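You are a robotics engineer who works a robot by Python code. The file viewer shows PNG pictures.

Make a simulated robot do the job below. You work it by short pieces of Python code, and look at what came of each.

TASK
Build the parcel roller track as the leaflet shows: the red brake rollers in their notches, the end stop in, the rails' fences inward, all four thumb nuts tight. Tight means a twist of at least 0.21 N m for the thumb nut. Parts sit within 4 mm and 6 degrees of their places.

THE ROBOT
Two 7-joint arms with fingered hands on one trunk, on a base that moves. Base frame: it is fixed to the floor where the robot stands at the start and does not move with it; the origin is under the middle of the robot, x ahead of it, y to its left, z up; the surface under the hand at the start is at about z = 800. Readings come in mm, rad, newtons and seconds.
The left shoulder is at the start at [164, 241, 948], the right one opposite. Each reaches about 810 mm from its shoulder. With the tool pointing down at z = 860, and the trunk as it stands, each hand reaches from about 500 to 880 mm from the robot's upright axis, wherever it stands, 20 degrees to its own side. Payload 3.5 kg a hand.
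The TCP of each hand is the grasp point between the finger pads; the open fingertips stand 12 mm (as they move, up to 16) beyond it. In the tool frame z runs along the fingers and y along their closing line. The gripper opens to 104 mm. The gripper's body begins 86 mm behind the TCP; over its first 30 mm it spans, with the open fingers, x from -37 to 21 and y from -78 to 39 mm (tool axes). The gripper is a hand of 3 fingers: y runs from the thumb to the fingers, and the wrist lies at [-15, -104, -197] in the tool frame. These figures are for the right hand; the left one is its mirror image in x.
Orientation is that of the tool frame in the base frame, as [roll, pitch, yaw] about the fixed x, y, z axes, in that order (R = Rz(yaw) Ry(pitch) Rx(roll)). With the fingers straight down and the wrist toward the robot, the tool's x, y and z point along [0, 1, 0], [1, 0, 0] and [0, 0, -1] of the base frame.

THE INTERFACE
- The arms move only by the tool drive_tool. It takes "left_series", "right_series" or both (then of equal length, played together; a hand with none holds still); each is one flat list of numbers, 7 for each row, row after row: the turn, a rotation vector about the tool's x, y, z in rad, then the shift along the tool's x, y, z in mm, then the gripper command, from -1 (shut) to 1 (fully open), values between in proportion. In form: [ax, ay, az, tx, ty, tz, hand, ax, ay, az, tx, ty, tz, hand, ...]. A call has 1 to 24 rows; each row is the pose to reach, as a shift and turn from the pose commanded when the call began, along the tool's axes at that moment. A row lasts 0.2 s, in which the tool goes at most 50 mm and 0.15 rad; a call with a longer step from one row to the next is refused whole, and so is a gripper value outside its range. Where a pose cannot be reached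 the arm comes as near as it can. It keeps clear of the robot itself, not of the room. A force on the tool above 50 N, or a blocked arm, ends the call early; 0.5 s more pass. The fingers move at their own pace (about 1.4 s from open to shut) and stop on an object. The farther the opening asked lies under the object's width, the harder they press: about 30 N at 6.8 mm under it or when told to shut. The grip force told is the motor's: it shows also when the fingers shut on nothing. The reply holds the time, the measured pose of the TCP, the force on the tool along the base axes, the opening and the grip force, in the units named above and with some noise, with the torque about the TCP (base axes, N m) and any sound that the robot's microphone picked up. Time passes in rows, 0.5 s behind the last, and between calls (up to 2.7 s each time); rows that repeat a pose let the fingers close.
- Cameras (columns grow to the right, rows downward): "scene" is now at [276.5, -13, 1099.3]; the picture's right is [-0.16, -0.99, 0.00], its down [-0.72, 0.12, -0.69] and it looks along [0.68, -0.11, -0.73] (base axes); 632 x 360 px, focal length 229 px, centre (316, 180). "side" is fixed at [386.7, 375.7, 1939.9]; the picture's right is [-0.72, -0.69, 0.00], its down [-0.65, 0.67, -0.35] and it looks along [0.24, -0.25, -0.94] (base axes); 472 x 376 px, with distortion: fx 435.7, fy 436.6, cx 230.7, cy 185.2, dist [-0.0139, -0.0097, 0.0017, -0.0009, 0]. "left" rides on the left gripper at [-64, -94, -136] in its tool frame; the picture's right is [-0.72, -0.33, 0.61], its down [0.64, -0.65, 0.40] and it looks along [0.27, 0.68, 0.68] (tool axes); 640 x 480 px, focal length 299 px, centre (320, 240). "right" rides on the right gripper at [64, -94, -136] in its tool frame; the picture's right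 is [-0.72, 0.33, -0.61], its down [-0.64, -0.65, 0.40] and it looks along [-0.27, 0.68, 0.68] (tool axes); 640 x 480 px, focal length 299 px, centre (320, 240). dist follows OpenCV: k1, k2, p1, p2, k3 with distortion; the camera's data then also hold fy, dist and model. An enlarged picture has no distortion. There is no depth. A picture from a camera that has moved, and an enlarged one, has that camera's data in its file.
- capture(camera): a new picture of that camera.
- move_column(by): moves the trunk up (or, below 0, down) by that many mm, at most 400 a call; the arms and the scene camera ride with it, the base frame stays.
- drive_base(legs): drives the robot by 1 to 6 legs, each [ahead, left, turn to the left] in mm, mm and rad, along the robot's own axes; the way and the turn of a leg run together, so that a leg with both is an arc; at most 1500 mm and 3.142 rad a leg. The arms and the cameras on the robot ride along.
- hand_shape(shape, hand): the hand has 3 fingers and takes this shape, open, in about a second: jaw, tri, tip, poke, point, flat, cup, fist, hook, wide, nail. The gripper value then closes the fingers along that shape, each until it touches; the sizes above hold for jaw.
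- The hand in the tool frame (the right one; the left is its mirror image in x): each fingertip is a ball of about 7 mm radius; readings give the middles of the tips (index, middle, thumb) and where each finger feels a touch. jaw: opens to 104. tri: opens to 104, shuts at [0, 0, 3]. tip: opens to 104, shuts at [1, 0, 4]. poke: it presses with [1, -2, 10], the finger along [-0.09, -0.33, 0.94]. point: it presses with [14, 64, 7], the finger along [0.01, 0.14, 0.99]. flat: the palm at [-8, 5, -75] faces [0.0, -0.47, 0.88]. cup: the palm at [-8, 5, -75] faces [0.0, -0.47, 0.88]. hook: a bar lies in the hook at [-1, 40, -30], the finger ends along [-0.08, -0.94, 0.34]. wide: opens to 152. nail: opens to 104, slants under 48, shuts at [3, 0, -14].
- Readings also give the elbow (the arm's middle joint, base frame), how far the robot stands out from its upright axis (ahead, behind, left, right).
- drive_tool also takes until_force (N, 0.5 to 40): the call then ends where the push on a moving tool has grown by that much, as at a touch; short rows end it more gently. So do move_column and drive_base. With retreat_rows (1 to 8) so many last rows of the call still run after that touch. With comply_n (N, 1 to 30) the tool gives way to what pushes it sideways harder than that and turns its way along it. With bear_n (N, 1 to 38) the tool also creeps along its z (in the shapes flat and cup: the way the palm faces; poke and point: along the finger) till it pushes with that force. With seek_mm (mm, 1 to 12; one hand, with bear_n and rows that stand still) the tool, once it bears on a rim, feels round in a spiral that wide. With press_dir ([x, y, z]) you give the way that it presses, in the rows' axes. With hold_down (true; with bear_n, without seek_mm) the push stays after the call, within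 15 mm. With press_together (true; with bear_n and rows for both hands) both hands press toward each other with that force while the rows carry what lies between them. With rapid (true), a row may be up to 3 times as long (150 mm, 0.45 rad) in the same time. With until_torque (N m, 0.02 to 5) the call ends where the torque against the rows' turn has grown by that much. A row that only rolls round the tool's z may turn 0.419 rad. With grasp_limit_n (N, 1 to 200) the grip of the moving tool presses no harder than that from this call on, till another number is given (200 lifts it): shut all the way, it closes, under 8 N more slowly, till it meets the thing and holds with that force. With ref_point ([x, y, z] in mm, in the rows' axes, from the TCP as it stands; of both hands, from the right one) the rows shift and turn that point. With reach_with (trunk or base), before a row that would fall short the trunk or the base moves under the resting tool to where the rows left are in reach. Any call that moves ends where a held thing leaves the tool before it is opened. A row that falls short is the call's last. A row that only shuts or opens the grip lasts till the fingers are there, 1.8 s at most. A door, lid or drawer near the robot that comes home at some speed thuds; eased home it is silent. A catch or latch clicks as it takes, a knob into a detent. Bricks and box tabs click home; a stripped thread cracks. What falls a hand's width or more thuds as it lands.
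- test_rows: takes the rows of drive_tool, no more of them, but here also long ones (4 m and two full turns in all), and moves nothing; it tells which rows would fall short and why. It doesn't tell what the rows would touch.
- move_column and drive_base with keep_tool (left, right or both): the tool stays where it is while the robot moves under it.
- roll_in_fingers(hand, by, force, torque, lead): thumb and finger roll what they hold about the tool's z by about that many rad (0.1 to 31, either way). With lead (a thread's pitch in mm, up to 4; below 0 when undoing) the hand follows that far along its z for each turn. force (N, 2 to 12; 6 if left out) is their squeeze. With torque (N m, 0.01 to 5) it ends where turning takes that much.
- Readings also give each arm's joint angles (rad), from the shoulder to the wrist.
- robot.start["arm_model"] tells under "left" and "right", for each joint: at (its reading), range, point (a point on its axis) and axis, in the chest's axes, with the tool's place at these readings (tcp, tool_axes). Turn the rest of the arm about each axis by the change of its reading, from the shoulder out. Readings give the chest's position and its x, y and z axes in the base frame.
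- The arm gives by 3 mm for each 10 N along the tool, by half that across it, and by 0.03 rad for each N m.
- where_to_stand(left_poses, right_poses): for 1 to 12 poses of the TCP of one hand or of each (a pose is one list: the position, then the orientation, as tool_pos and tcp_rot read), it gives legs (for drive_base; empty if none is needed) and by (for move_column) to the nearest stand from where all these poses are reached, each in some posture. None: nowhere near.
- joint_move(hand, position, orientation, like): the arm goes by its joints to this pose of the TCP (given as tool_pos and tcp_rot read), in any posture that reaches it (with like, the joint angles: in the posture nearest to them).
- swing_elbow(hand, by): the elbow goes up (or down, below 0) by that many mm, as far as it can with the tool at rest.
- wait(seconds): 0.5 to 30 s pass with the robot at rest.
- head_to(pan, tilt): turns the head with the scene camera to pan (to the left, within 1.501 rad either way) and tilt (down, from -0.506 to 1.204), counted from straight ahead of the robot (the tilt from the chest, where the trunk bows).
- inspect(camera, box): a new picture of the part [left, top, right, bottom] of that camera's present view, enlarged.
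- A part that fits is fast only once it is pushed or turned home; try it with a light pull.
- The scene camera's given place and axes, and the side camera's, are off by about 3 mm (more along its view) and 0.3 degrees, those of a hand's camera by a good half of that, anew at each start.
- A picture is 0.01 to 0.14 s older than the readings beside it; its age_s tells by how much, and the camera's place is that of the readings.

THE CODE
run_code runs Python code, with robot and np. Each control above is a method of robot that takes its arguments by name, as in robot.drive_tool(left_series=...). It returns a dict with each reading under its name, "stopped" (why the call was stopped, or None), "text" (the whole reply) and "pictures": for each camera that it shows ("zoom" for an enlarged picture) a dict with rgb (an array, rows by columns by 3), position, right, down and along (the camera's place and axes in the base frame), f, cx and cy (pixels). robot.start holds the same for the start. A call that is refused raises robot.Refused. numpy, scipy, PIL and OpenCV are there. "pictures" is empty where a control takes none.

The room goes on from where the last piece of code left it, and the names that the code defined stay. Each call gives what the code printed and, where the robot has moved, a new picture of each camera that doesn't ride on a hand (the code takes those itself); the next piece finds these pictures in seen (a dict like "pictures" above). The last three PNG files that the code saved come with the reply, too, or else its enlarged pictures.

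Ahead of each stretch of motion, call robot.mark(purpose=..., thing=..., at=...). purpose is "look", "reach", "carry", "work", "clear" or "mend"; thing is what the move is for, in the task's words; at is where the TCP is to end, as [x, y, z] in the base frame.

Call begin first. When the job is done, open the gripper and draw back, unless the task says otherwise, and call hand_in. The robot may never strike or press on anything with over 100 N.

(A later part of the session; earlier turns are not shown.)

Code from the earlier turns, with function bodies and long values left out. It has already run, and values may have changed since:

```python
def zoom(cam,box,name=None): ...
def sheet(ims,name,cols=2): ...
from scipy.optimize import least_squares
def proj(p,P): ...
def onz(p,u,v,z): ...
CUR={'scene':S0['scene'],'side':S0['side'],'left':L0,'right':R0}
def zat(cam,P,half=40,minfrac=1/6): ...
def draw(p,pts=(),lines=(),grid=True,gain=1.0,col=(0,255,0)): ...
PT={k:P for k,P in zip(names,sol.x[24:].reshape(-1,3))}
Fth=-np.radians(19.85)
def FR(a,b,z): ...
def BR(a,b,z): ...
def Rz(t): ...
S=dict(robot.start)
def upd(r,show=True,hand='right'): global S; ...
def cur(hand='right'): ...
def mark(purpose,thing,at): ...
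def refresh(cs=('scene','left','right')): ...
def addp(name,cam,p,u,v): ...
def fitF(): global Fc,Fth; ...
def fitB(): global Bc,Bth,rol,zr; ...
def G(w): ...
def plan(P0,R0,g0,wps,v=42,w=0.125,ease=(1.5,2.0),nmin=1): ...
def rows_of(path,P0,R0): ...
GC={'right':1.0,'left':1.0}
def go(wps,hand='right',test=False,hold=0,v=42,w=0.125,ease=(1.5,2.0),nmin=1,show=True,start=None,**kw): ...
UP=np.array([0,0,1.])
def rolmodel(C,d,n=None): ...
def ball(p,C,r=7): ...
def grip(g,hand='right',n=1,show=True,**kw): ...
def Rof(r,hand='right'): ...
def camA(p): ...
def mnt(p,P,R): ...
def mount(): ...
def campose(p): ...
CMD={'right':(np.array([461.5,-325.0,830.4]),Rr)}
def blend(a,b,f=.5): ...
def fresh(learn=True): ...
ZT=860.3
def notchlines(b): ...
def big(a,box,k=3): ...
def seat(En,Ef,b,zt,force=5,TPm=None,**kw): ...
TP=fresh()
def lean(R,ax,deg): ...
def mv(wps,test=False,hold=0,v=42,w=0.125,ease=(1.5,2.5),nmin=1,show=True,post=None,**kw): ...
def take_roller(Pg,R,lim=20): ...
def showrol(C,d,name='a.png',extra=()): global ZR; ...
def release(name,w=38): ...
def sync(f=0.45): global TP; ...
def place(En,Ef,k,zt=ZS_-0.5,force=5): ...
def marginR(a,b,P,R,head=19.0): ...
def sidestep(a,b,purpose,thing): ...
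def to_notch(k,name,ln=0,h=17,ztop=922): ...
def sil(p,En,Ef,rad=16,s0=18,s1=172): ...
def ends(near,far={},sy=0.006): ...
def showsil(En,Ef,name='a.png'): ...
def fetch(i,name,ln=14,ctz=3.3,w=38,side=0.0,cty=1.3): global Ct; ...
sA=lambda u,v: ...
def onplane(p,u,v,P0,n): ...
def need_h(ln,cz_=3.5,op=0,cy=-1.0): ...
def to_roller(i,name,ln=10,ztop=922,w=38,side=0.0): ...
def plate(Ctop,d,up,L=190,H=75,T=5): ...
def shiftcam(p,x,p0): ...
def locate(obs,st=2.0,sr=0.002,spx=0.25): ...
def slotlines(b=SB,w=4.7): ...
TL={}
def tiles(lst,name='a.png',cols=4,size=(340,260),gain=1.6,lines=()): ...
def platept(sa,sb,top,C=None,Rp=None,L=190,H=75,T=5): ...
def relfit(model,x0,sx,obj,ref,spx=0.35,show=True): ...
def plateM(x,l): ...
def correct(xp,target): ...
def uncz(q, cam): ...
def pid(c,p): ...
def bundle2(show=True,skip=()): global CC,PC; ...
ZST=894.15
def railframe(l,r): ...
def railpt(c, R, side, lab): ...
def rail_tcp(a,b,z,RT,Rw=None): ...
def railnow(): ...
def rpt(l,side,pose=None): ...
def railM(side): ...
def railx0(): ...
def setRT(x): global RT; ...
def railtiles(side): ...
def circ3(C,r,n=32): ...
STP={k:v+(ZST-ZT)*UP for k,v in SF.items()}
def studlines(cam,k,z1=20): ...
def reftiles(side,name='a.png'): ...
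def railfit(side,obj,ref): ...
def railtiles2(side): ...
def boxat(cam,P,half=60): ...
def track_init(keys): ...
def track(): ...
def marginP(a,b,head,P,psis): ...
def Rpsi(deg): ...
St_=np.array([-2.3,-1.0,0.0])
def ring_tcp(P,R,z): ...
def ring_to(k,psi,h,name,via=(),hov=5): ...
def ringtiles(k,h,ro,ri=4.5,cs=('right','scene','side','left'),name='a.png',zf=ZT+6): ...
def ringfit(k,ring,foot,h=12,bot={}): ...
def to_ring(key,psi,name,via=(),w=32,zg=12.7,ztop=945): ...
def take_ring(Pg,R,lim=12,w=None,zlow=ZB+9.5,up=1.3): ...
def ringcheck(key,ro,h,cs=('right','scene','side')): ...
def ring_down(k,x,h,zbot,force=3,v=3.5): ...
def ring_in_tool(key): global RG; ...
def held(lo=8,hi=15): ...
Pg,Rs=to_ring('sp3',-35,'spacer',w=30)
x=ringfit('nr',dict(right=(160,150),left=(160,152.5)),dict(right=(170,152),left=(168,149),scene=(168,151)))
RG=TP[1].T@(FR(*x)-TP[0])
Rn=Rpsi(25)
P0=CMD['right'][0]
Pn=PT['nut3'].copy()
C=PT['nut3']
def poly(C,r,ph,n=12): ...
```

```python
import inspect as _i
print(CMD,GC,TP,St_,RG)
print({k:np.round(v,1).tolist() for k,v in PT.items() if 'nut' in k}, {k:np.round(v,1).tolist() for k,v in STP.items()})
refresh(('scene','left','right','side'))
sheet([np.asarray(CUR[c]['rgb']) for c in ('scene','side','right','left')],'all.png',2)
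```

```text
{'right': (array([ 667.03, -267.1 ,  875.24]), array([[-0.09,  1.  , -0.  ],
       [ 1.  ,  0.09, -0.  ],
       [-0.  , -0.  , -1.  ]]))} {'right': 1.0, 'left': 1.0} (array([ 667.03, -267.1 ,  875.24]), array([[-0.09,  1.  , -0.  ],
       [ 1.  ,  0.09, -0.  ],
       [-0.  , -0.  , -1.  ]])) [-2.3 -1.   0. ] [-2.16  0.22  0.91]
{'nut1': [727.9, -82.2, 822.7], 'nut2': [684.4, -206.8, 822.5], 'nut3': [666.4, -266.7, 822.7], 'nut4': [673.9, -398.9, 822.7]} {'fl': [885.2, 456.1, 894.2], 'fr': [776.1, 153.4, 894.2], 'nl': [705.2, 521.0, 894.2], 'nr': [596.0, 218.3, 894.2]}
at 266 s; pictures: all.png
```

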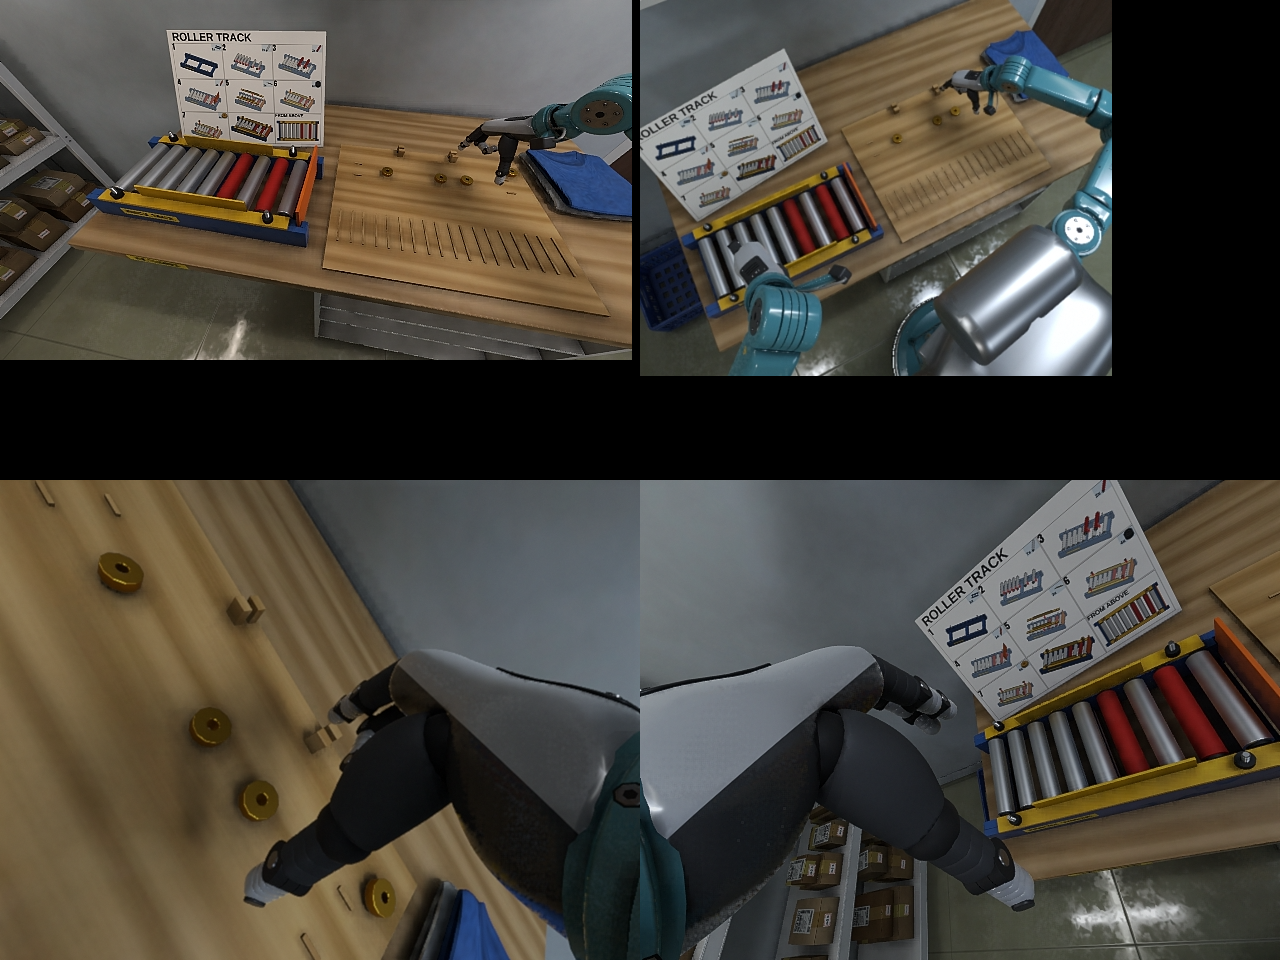

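```python
z1=zoom('left',[305,185,420,271]); z2=zoom('left',[385,150,480,221])
sheet([np.asarray(z1['rgb']),np.asarray(z2['rgb'])],'leaf.png',2)
sync(0.3)
C=PT['nut3']
tiles([('n3',c,C,8) for c in ('right','scene','side')]+[('n2','right',PT['nut2'],8),('n4','right',PT['nut4'],8),('n1','right',PT['nut1'],8)],lines=sum([[circ3(PT[k],14),circ3(PT[k],4.2),circ3(PT[k]-10*UP,14)] for k in ('nut1','nut2','nut3','nut4')],[]),size=(440,330),cols=3,gain=2)
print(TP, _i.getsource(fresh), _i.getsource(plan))
```

```text
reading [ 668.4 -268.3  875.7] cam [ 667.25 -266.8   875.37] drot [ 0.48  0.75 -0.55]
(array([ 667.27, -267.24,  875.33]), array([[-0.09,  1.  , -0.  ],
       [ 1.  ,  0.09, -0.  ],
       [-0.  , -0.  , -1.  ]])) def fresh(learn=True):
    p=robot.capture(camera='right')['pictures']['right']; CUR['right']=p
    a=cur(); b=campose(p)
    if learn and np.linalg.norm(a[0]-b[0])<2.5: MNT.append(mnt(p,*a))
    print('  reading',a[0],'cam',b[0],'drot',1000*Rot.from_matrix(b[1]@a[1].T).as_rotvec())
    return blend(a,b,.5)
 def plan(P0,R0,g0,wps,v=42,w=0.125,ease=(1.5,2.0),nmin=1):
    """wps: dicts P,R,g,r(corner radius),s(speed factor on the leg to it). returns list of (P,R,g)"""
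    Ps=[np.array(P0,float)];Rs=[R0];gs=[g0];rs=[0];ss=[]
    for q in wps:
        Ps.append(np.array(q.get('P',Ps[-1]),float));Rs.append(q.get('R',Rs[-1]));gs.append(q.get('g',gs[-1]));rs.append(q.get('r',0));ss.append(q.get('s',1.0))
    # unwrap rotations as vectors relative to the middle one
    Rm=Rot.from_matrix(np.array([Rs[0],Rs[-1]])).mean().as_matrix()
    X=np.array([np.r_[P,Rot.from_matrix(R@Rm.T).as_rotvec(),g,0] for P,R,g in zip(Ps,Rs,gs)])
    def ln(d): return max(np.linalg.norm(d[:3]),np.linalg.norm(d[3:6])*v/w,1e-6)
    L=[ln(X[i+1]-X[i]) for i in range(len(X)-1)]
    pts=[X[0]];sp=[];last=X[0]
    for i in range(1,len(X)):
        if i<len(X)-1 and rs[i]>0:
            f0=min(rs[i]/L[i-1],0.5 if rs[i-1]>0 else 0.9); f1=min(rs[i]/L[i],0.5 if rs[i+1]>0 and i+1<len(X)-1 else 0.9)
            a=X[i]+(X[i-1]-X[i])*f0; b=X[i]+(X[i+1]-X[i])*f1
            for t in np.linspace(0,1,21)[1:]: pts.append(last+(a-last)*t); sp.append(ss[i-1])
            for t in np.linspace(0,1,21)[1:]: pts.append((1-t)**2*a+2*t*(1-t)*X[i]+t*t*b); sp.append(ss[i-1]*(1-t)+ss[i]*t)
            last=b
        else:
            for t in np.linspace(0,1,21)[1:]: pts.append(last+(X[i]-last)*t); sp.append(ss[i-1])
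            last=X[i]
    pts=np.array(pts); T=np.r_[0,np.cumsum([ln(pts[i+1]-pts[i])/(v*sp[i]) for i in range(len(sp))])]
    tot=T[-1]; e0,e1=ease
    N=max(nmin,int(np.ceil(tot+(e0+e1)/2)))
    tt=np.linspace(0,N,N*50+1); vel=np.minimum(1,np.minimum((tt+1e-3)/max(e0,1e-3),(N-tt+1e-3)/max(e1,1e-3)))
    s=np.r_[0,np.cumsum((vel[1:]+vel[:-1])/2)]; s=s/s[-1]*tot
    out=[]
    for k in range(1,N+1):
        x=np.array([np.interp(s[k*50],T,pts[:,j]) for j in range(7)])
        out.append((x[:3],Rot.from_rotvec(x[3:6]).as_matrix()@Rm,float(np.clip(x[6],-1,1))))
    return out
at 266 s; pictures: leaf.png, a.png
```

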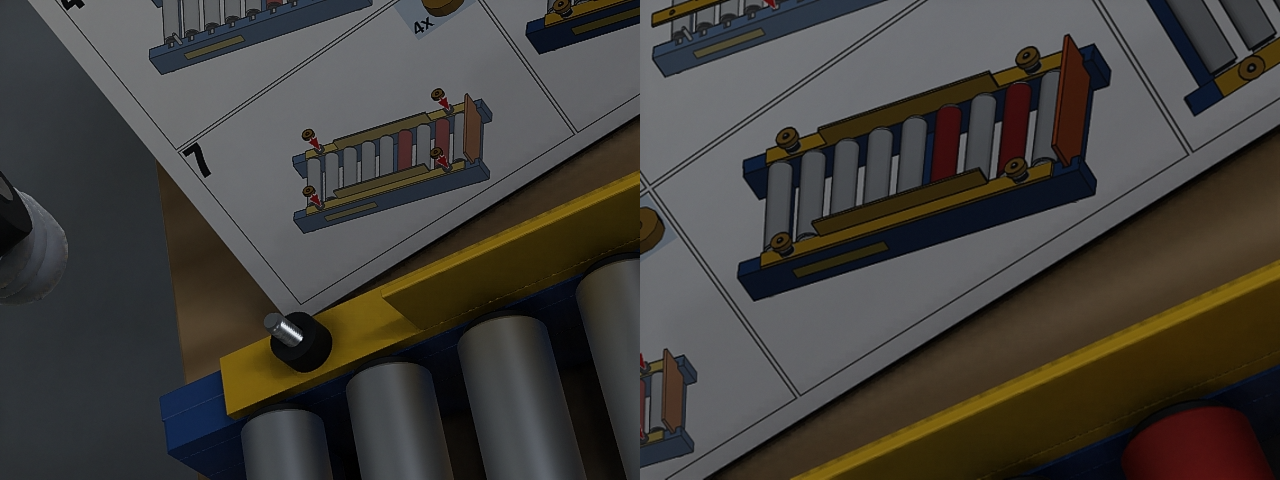

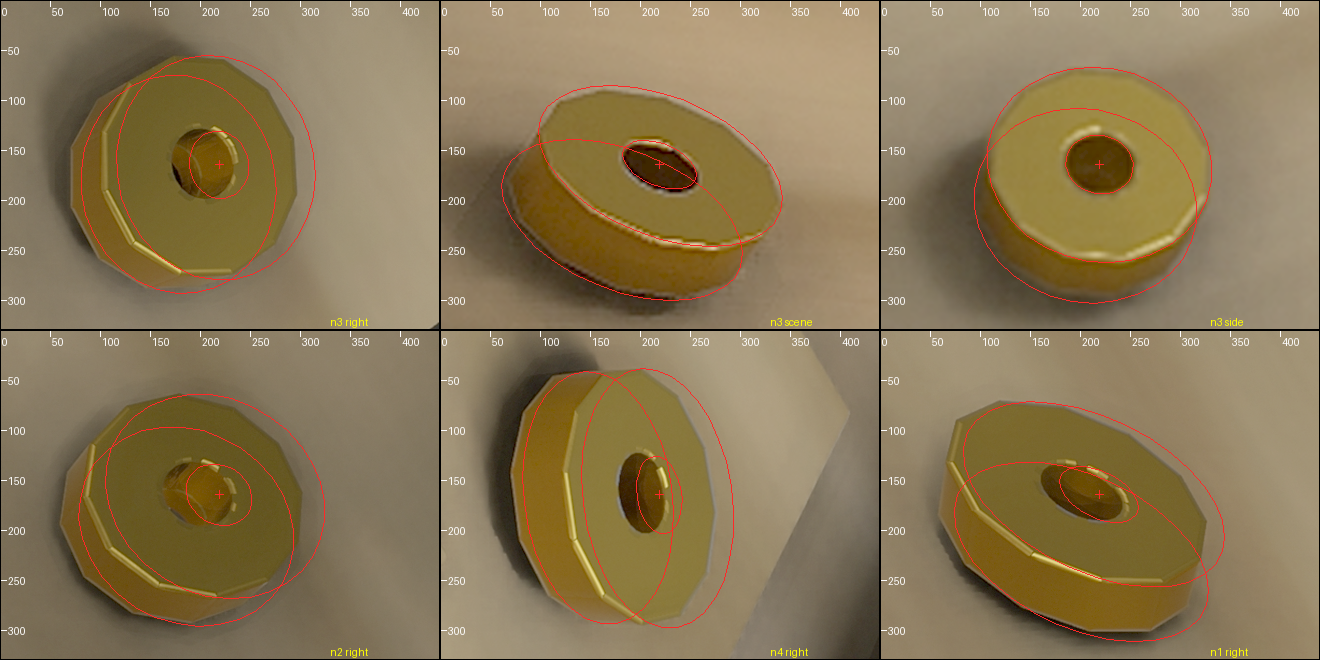

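```python
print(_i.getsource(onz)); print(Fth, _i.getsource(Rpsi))
q=TL['n3','right']
cs_=[(130,84),(104,131),(103,190),(131,243),(180,272),(232,270),(273,243),(296,194),(294,138),(268,88),(222,57),(172,57)]
pts=np.array([onz(q,u+.5,v+.5,822.7) for u,v in cs_]); c=pts.mean(0); d=pts-c
ang=np.degrees(np.arctan2(d[:,1],d[:,0])); print(c,np.linalg.norm(d,axis=1),ang%30)
yy=Rpsi(25)[:,1]; print('closing dir',np.degrees(np.arctan2(yy[1],yy[0])))
print('in tool by cam', campose(CUR['right'])[1].T@(c-campose(CUR['right'])[0]))
```

```text
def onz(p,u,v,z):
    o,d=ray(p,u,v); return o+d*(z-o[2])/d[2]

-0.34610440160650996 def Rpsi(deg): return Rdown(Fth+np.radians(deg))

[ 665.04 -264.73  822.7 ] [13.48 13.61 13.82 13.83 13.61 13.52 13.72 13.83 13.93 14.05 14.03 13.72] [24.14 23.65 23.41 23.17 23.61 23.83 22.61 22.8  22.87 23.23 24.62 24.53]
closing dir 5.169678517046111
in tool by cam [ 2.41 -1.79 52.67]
at 266 s; pictures: none, as the robot has not moved
```

```python
St_=np.array([1.,0,0])
Rn=Rpsi(28.3)
P,R=CMD['right']; Nw=P+R@np.array([2.2,-1.5,53]); Pg=ring_tcp(Nw,Rn,822.5); print(Pg)
mark('reach','thumb nut',Pg)
r=mv([dict(P=Pg+30*UP,R=Rn,g=G(46),r=8),dict(P=Pg+13*UP,g=G(42),s=.7)],v=12,nmin=5)
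print(S['right_fingertips']); sync(); refresh(('scene',))
def tipsW():
    P,R=TP; return [P+R@np.array(t) for t in S['right_fingertips']]
def nutview(C,cs=('right','scene','side'),ppm=5,name='a.png'):
    L=[circ3(C,13.8),circ3(C,4.2),circ3(C-10*UP,13.8)]
    tiles([('n',c,C,ppm) for c in cs],name,lines=L,size=(440,380),cols=len(cs),gain=2)
nutview(PT['nut3'])
```

```text
[ 665.6  -266.27  822.5 ]
t 268.2 stop: None | pos [665.4, -266.5, 836.5] rot [3.138, -0.002, 1.716] F [0.3, -0.6, 0.1] T [0.0, 0.0, 0.02] w 41.4 gf 0.0
  n 6 err [-0.2  -0.23  1.  ] mrad [ 2.5  -3.26 -2.62] elbow [294.1, -357.6, 1069.3] q [1.67, 1.503, -1.548, 1.826, 1.381, -0.808, 0.244]
[[0.7, 25.5, 3.5], [-9.3, -4.7, -47.4], [0.1, -30.4, 2.5]]
  reading [ 665.4 -266.5  836.5] cam [ 666.41 -267.47  836.61] drot [ 0.67 -0.15  0.11]
at 268 s; pictures: scene, side, a.png
```

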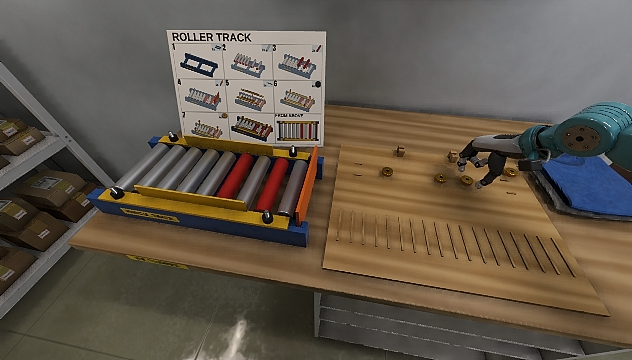

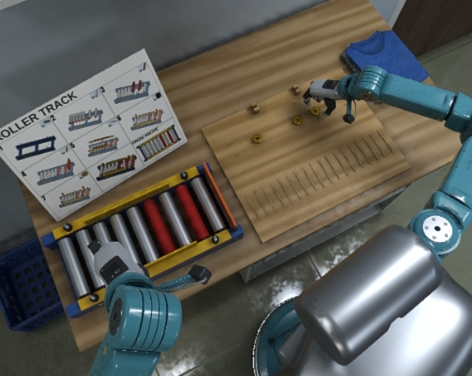

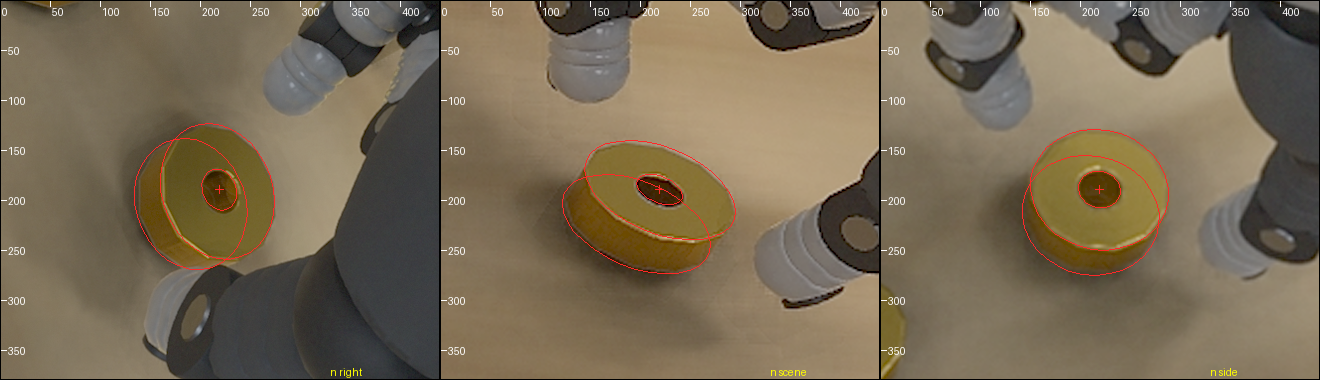

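```python
def nut_take(nut_tool,lim=14,w=38,mid=(0.5,-2.2),ztop=0.2):
    """nut_tool: top middle of the nut in the tool now"""
    P,R=CMD['right']; d=np.array(nut_tool,float)-[mid[0],mid[1],-ztop]; T=P+R@d
    r=mv([dict(P=P+R@(d*[.8,.8,.4]),g=G(w),r=3),dict(P=T)],v=5,ease=(.5,1.5),until_force=2.5)
    if r['stopped'] is not None: print('touch'); return
    grip(-1,grasp_limit_n=lim)
    if S['right_finger_force']<0.6*lim: grip(-1,n=2)
    print('  tips',S['right_fingertips'],S.get('right_touch'))
    sync(); refresh(('scene',))
nut_take([0.75,-0.1,13.9])
nutview(PT['nut3'],ppm=6)
```

```text
t 269.4 stop: None | pos [668.2, -265.9, 820.9] rot [3.139, -0.002, 1.716] F [-0.6, -0.6, 0.8] T [-0.03, -0.01, 0.04] w 39.1 gf 0.1
  n 4 err [ 0.4   0.12 -0.98] mrad [ 1.08 -0.77 -1.47] elbow [299.5, -356.5, 1064.5] q [1.641, 1.489, -1.564, 1.812, 1.358, -0.768, 0.258]
t 271.0 stop: None | pos [668.1, -265.9, 820.8] rot [3.139, -0.002, 1.716] F [0.6, 0.1, -0.4] T [0.02, -0.01, -0.04] w 22.7 gf 14.3
  tips [[-0.4, 18.3, 4.2], [-9.0, -3.9, -52.3], [-0.2, -18.0, 3.5]]
  tips [[-0.4, 18.3, 4.2], [-9.0, -3.9, -52.3], [-0.2, -18.0, 3.5]] [[0.1, 14.2, 4.6], None, [0.3, -13.5, 3.1]]
  reading [ 668.1 -265.9  820.8] cam [ 668.23 -264.55  821.15] drot [-1.26 -1.47 -0.05]
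at 271 s; pictures: scene, side, a.png
```

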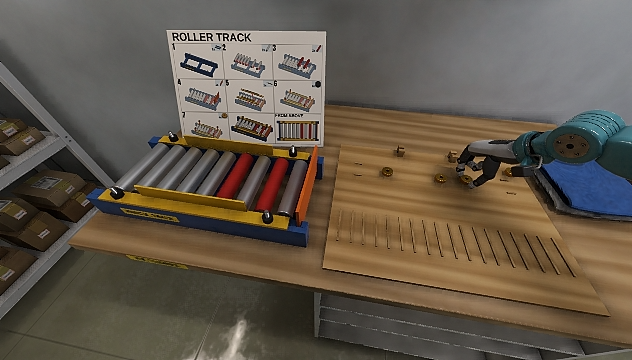

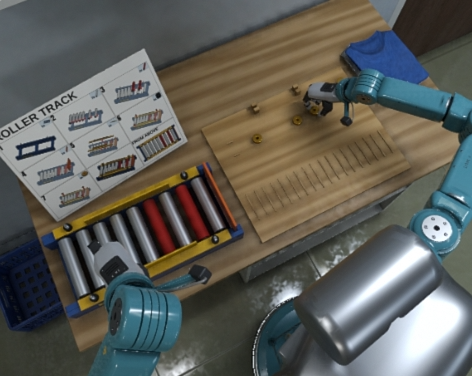

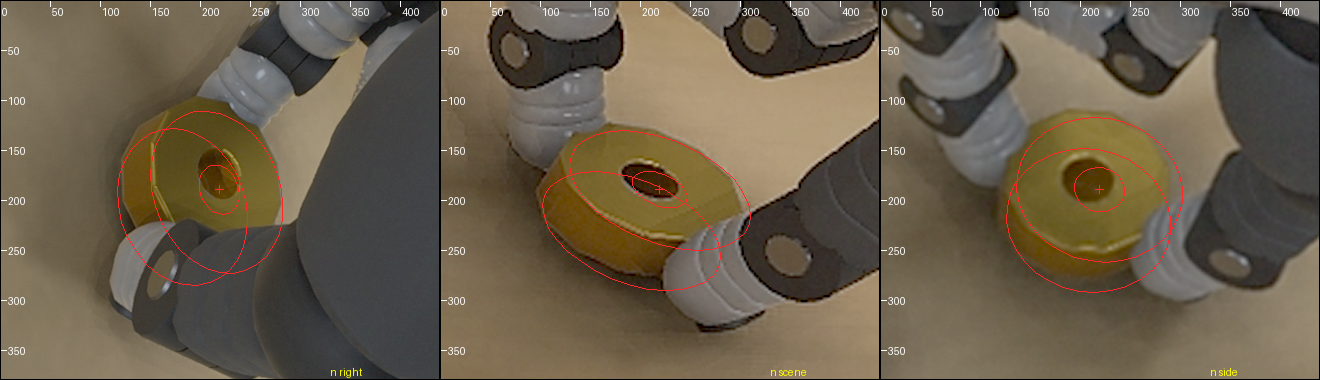

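```python
def nutfit(obs,z=None):
    C0=TL['n',list(obs)[0]]['P']
    def rf(x):
        r=[]
        for c,(u,v) in obs.items():
            q=TL['n',c]; k=np.linalg.norm(x-q['position'])/q['f']; r+=list((proj(q,x)-[u+.5,v+.5])*k/(0.4 if c!='right' else 1.0))
        r.append((x[2]-822.7)/.3); return r
    x=least_squares(rf,C0).x; return x
x=nutfit({'right':(220,173),'scene':(210,180),'side':(208,179)}); print(x, TP[1].T@(x-TP[0]))
cp=campose(CUR['right']); print(cp[1].T@(onz(TL['n','right'],220.5,173.5,822.7)-cp[0]))
RG=np.array([-0.3,0.3,-1.5])
ring_to('fr',30,14,'thumb nut',hov=5)
ringtiles('fr',14,13.8,4.2,zf=878.3)
```

```text
[ 668.88 -266.66  822.68] [-1.12  0.77 -1.2 ]
[-0.73  0.53 -1.55]
t 275.0 stop: None | pos [774.8, 154.1, 912.6] rot [3.137, -0.002, 1.748] F [-0.4, 0.4, -1.0] T [-0.01, 0.03, 0.0] w 22.5 gf 14.4
  n 18 err [-0.91  0.5   0.95] mrad [ 2.78 -4.17 -0.3 ] elbow [539.3, -127.1, 1088.0] q [1.868, 0.318, -1.517, 1.496, 1.051, -1.295, 1.061]
  tips [[-0.4, 18.3, 4.2], [-9.3, -3.1, -58.5], [-0.2, -18.0, 3.5]] [[-0.2, 14.6, 4.3], None, [0.2, -13.1, 3.2]]
  reading [774.8 154.1 912.6] cam [775.47 153.7  912.42] drot [ 1.14 -0.5  -0.21]
ring top - stud top [-0.29  0.03 19.39]
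at 275 s; pictures: scene, side, a.png
```

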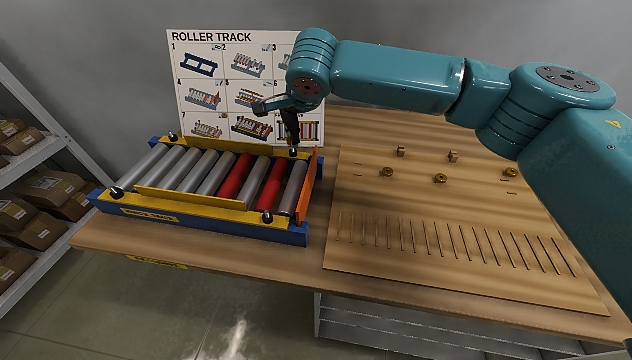

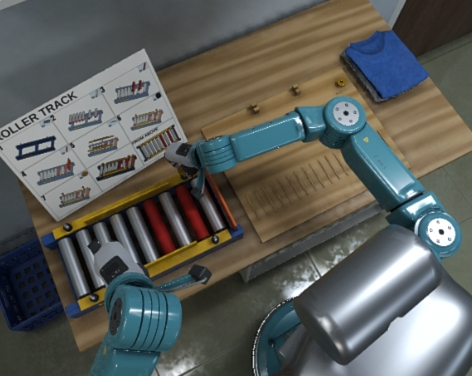

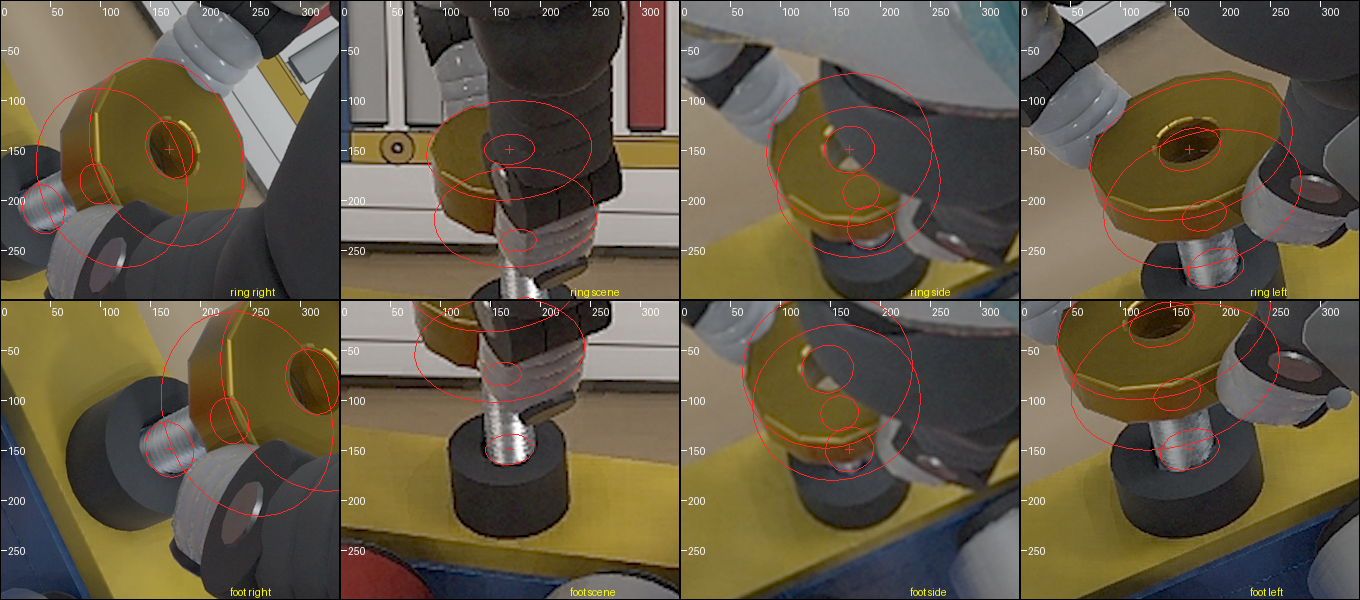

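```python
x=ringfit('fr',ring={'right':(171,150),'left':(171,144),'scene':(172,151),'side':(168,150)},foot={'right':(168,148),'left':(165,153),'scene':(170,150),'side':(171,151)})
z=zat('scene',STP['fr']+5*UP,25); z2=zat('left',STP['fr']+5*UP,25); z3=zat('scene',STP['nr']-3*UP,25); z4=zat('left',STP['nr']-3*UP,25)
sheet([draw(k,gain=1.8) for k in (z,z2,z3,z4)],'b.png',2)
```

```text
res {'ringri': [0.0, 0.1], 'ringle': [-0.2, 0.6], 'ringsc': [0.1, -0.2], 'ringsi': [0.5, -0.1], 'footri': [-0.0, -0.1], 'footle': [0.3, -0.6], 'footsc': [-0.1, 0.2], 'footsi': [-0.4, 0.1]}
x [95.4274, -161.4139, 913.8654] sd [0.4941, 0.2115, 0.6322]
{'left': [0.1, -0.1, -0.7], 'right': [-0.0, -0.4, 0.0], 'scene': [-0.1, -0.1, 0.4], 'side': [0.1, -0.3, 0.1]}
ring top - stud top [-0.27 -0.51 19.72]
at 275 s; pictures: b.png
```

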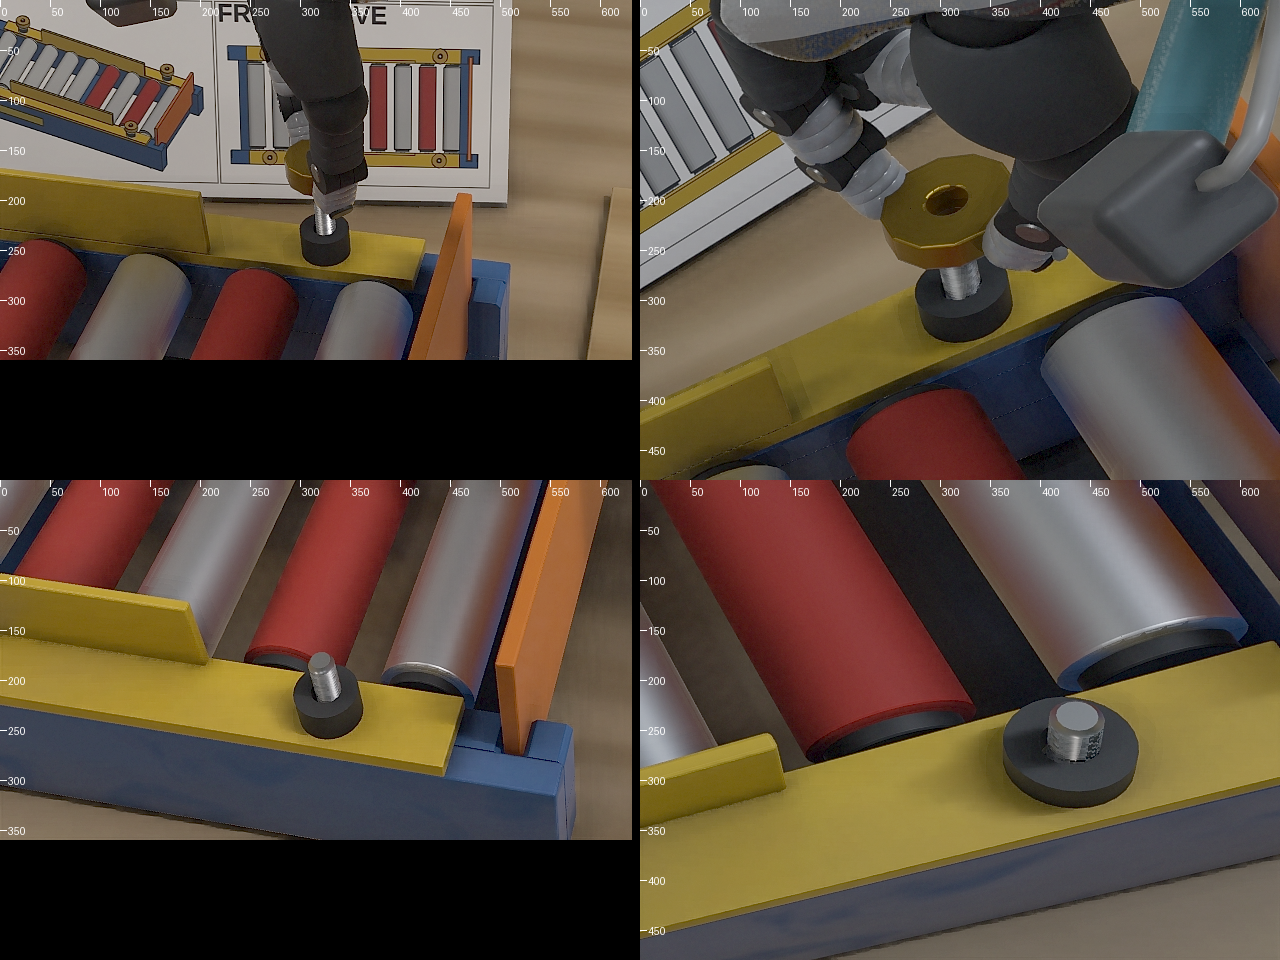

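```python
def nut_down(k,x,force=2.5,h=14):
    P,R=CMD['right']; off=P-FR(*x)
    a=STP[k]+(h+2.5)*UP+off; b=a-10*UP
    r=mv([dict(P=a,r=.5,s=.8),dict(P=b,s=.6)],v=2.5,ease=(.5,.5),until_force=force)
    sync(); refresh(('scene','left')); print('nut top at',(TP[0]-off)[2],'over stud top',(TP[0]-off)[2]-ZST,S['right_fingertips'],S.get('right_touch')); return r
r=nut_down('fr',x)
ringtiles('fr',10,13.8,4.2,zf=878.3)
```

```text
t 277.0 stop: None | pos [776.8, 152.8, 897.6] rot [3.137, -0.002, 1.748] F [0.3, 0.3, 0.0] T [0.02, 0.01, -0.01] w 22.5 gf 14.0
  n 9 err [ 0.92 -1.33 -1.22] mrad [ 1.27 -2.18 -0.11] elbow [541.2, -128.7, 1080.5] q [1.843, 0.318, -1.527, 1.496, 1.025, -1.278, 1.07]
  reading [776.8 152.8 897.6] cam [776.79 153.99 897.81] drot [-0.23  0.27  0.47]
nut top at 900.1466395015535 over stud top 5.996639501553545 [[-0.4, 18.3, 4.2], [-9.3, -3.1, -58.5], [-0.2, -18.0, 3.5]] [[0.2, 14.4, 3.8], None, [0.5, -12.5, 2.9]]
ring top - stud top [0.48 0.38 5.67]
at 277 s; pictures: scene, side, a.png
```

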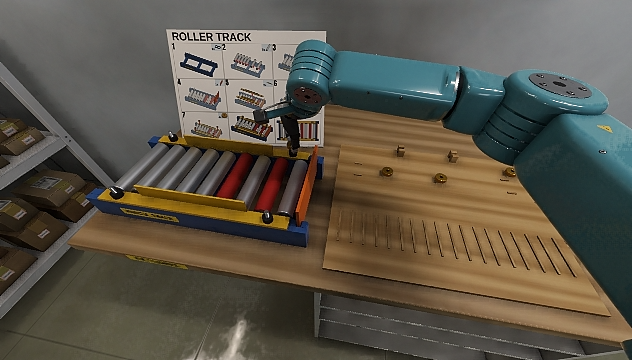

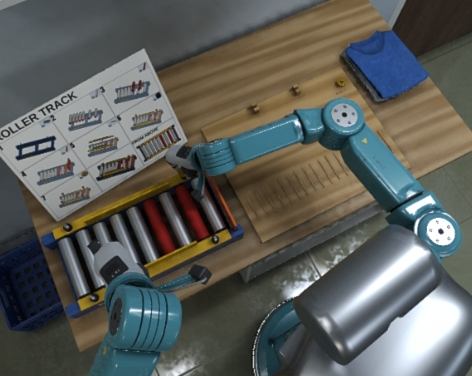

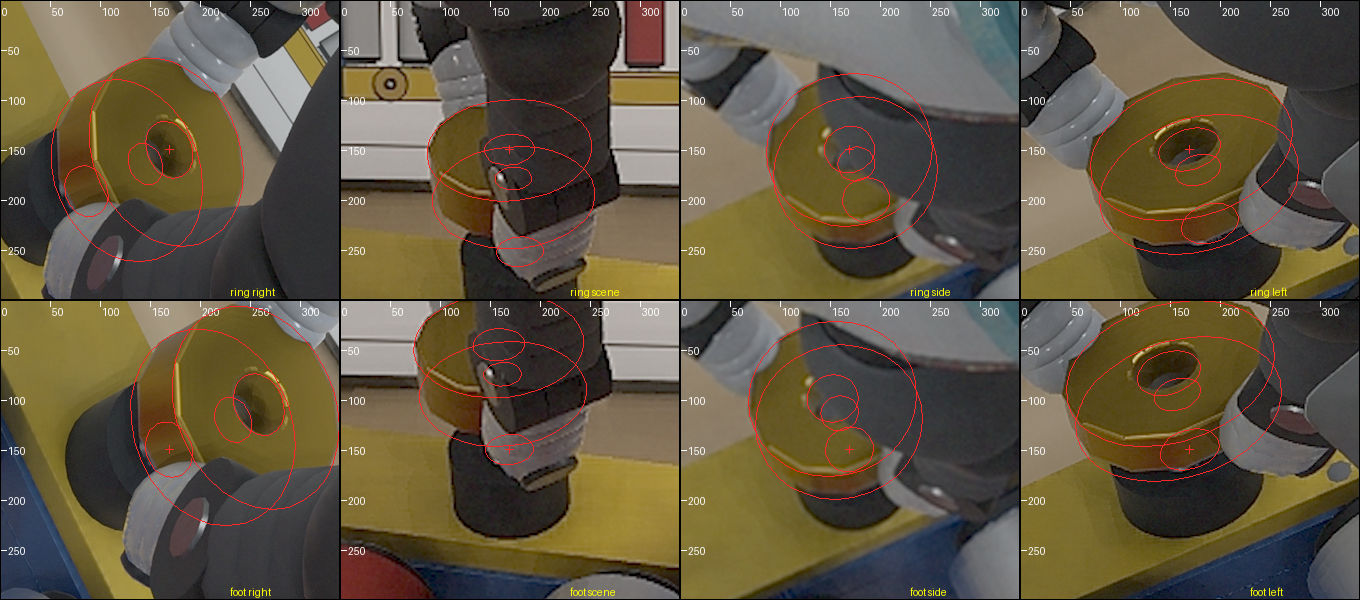

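```python
P,R=CMD['right']; off=P-(TP[0]+TP[1]@RG)
T=STP['fr']+off; T[:2]=0.5*(T[:2]+P[:2]); T[2]=P[2]-9
r=mv([dict(P=T)],v=1.5,ease=(.5,.5),until_force=2.5)
sync(); refresh(('scene','left')); print(S['right_fingertips'],S.get('right_touch'))
ringtiles('fr',9,13.8,4.2,zf=878.3)
```

```text
t 278.6 stop: stopped in row 5 (right hand): the force on the tool changed by as much as was asked; the commanded pose now lies on the row's line, as far along as the tool got | pos [775.4, 154.4, 895.3] rot [3.137, -0.002, 1.748] F [-0.6, -0.1, 1.3] T [0.0, -0.01, -0.01] w 22.1 gf 14.4
  n 7 err [-0.61  0.7   5.98] mrad [ 0.75 -1.26 -0.17] elbow [539.4, -125.9, 1080.7] q [1.836, 0.318, -1.529, 1.497, 1.018, -1.274, 1.073]
  >> stopped in row 5 (right hand): the force on the tool changed by as much as was asked; the commanded pose now lies on the row's line, as far along as the tool got
  reading [775.4 154.4 895.3] cam [775.69 153.41 895.52] drot [-0.1  -1.82 -1.31]
[[-0.4, 18.3, 4.2], [-9.3, -3.1, -58.5], [-0.2, -18.0, 3.5]] [[0.7, 13.7, 4.2], None, [-0.7, -13.4, 3.4]]
ring top - stud top [-0.43  0.45  2.7 ]
at 279 s; pictures: scene, side, a.png
```

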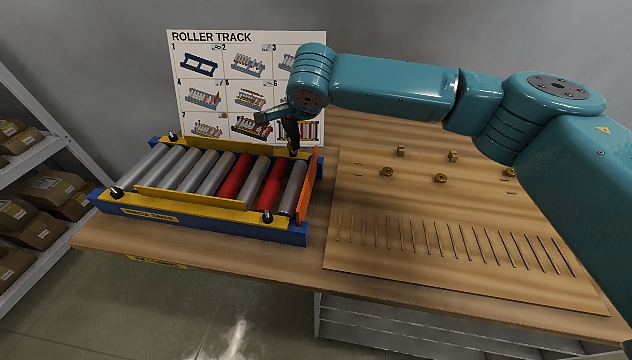

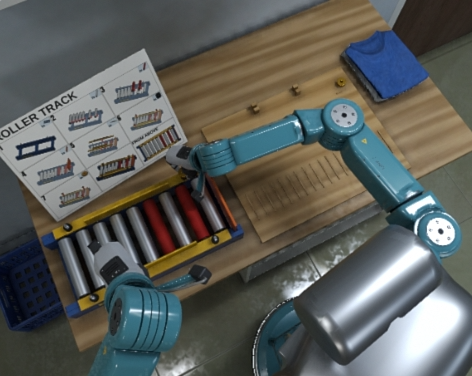

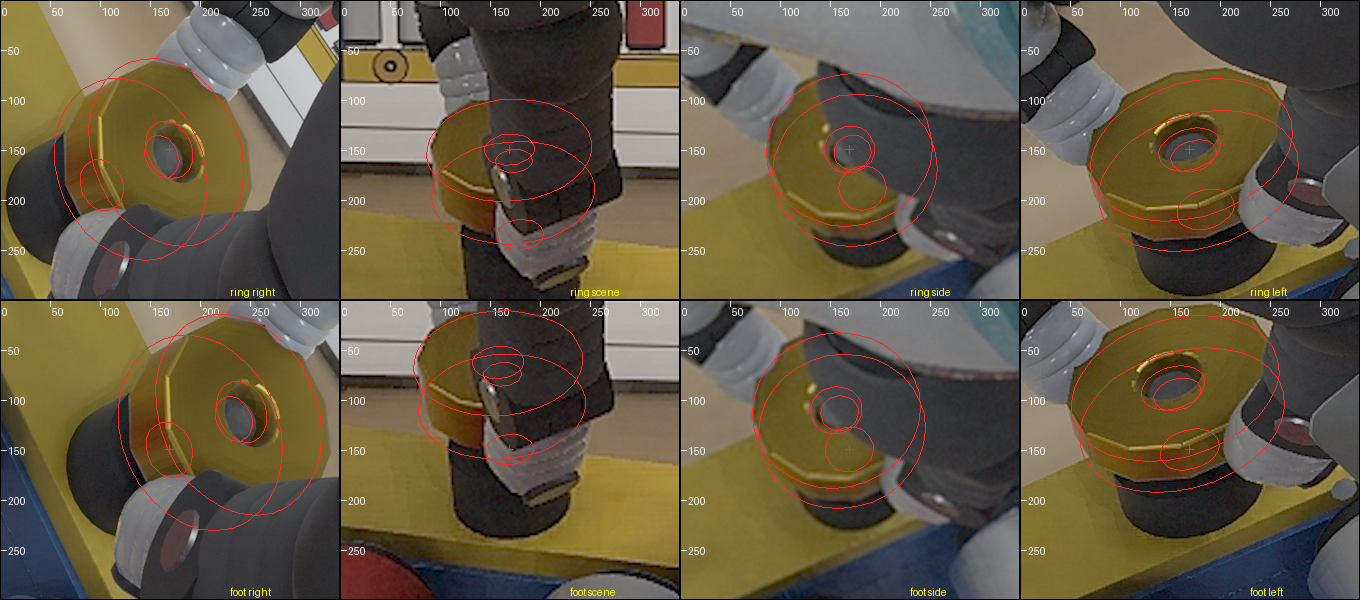

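```python
def roll(by=31,force=8,torque=0.3,lead=1.25):
    mark('work','thumb nut',cur()[0])
    r=upd(robot.roll_in_fingers(hand='right',by=by,force=force,torque=torque,lead=lead))
    known=('time','left_','right_','trunk','robot x','stands out','chest','head pan','right joints','left joints')
    for line in r['text'].split('\n'):
        if line.strip() and not line.startswith(known): print('  >>',line)
    print('  tips',S['right_fingertips'],S.get('right_touch'))
    CMD['right']=cur(); GC['right']=G(S['right_grip_width']); sync(.5); refresh(('scene','left')); return r
def seatview(k,ztop=892.3,cs=('right','scene','side','left'),name='a.png',ppm=7):
    C=STP[k].copy(); C[2]=ztop
    tiles([('s',c,C-4*UP,ppm) for c in cs],name,lines=[circ3(C,13.8),circ3(STP[k],3.1)],size=(340,340),cols=len(cs),gain=2)
r=roll(); seatview('fr')
```

```text
t 360.4 stop: None | pos [782.1, 167.4, 890.7] rot [-3.141, -0.01, 1.279] F [0.0, 0.0, 0.2] T [-0.01, -0.02, -0.03] w 31.6 gf 0.0
  >> fingers rolled: 24.225
  >> strokes: 30
  tips [[0.1, 25.0, 4.5], [-9.2, -3.9, -47.1], [0.6, -24.4, 2.7]] [[0.7, 13.7, 4.2], None, [-0.7, -13.4, 3.4]]
  reading [782.1 167.4 890.7] cam [781.67 166.1  890.06] drot [-0.83 -0.82  0.96]
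at 360 s; pictures: scene, side, a.png
```

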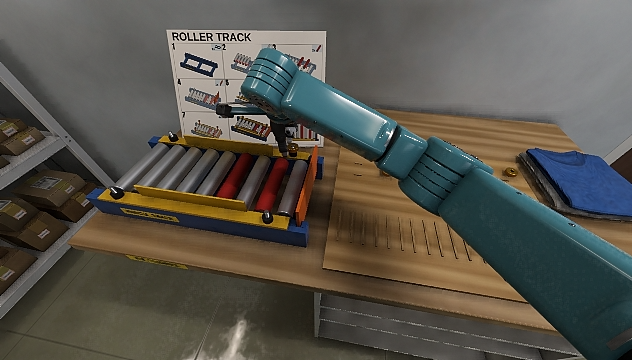

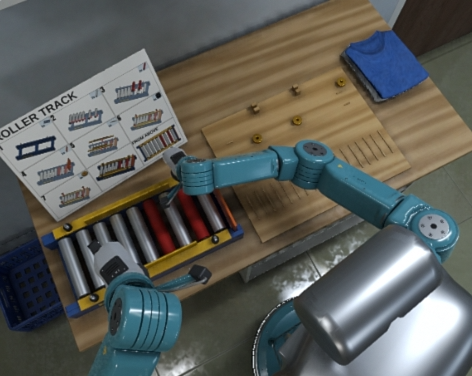

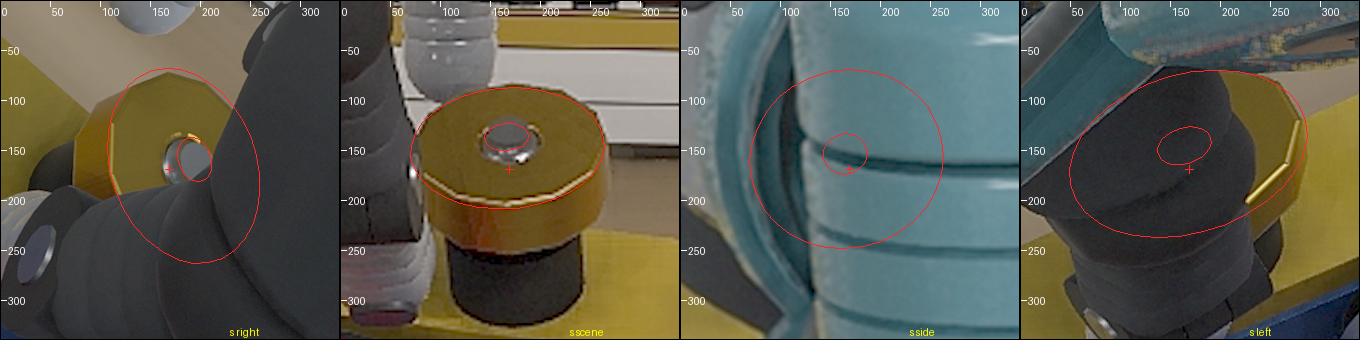

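```python
print(r['text']); print(r.keys())
print(TP[1].T@(STP['fr']-TP[0]))
refresh(('scene','left','right','side'))
sheet([draw(zat(c,STP['fr'],60),gain=1.7) for c in ('scene','side','right','left')],'all.png',2)
```

```text
time: 360.4
left_tool_pos: [586.6, 404.7, 1222.7]
left_tcp_rot: [-3.141, 0.003, 1.568]
left_ft_force: [-0.8, -0.1, 0.5]
left_mean force: [-0.05, 0.3, -0.09]
left_wrist_torque: [0.0, 0.01, -0.02]
left_grip_width: 103.9
left_finger_force: 0.0
left_shape: jaw
left_fingertips: [[-6.1, 57.7, 3.0], [11.0, 58.3, 4.5], [0.4, -58.5, 1.8]]
left_joint angles: [2.515, 0.787, -1.183, 1.742, 1.682, -1.977, 0.986]
left_elbow: [420.8, 617.3, 1229.5]
right_tool_pos: [782.1, 167.4, 890.7]
right_tcp_rot: [-3.141, -0.01, 1.279]
right_ft_force: [0.0, 0.0, 0.2]
right_mean force: [0.16, 1.59, 0.62]
right_wrist_torque: [-0.01, -0.02, -0.03]
right_grip_width: 31.6
right_finger_force: 0.0
right_shape: tip
right_fingertips: [[0.1, 25.0, 4.5], [-9.2, -3.9, -47.1], [0.6, -24.4, 2.7]]
right_joint angles: [1.518, 0.037, -1.061, 1.326, 0.475, -1.77, 1.222]
right_elbow: [538.8, -44.0, 997.7]
trunk travel left (down, up): [-173.0, 581.0]
robot x, y, heading: [135.6, 180.7, -0.003]
stands out: [694.0, 240.0, 509.0, 306.0]
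chest position: [226.3, 182.3, 1078.6]
chest axes: [[0.968, -0.0033, -0.2508], [0.0034, 1.0, 0.0], [0.2508, -0.0009, 0.968]]
head pan, tilt: [-0.162, 0.815]
fingers rolled: 24.225
strokes: 30
dict_keys(['stopped', 'text', 'time', 'left_tool_pos', 'left_tcp_rot', 'left_ft_force', 'left_mean force', 'left_wrist_torque', 'left_grip_width', 'left_finger_force', 'left_shape', 'left_fingertips', 'left_joint angles', 'left_elbow', 'right_tool_pos', 'right_tcp_rot', 'right_ft_force', 'right_mean force', 'right_wrist_torque', 'right_grip_width', 'right_finger_force', 'right_shape', 'right_fingertips', 'right_joint angles', 'right_elbow', 'trunk travel left (down, up)', 'robot x, y, heading', 'stands out', 'chest position', 'chest axes', 'head pan, tilt', 'fingers rolled', 'strokes', 'pictures'])
[-14.81  -1.74  -3.75]
at 360 s; pictures: all.png
```

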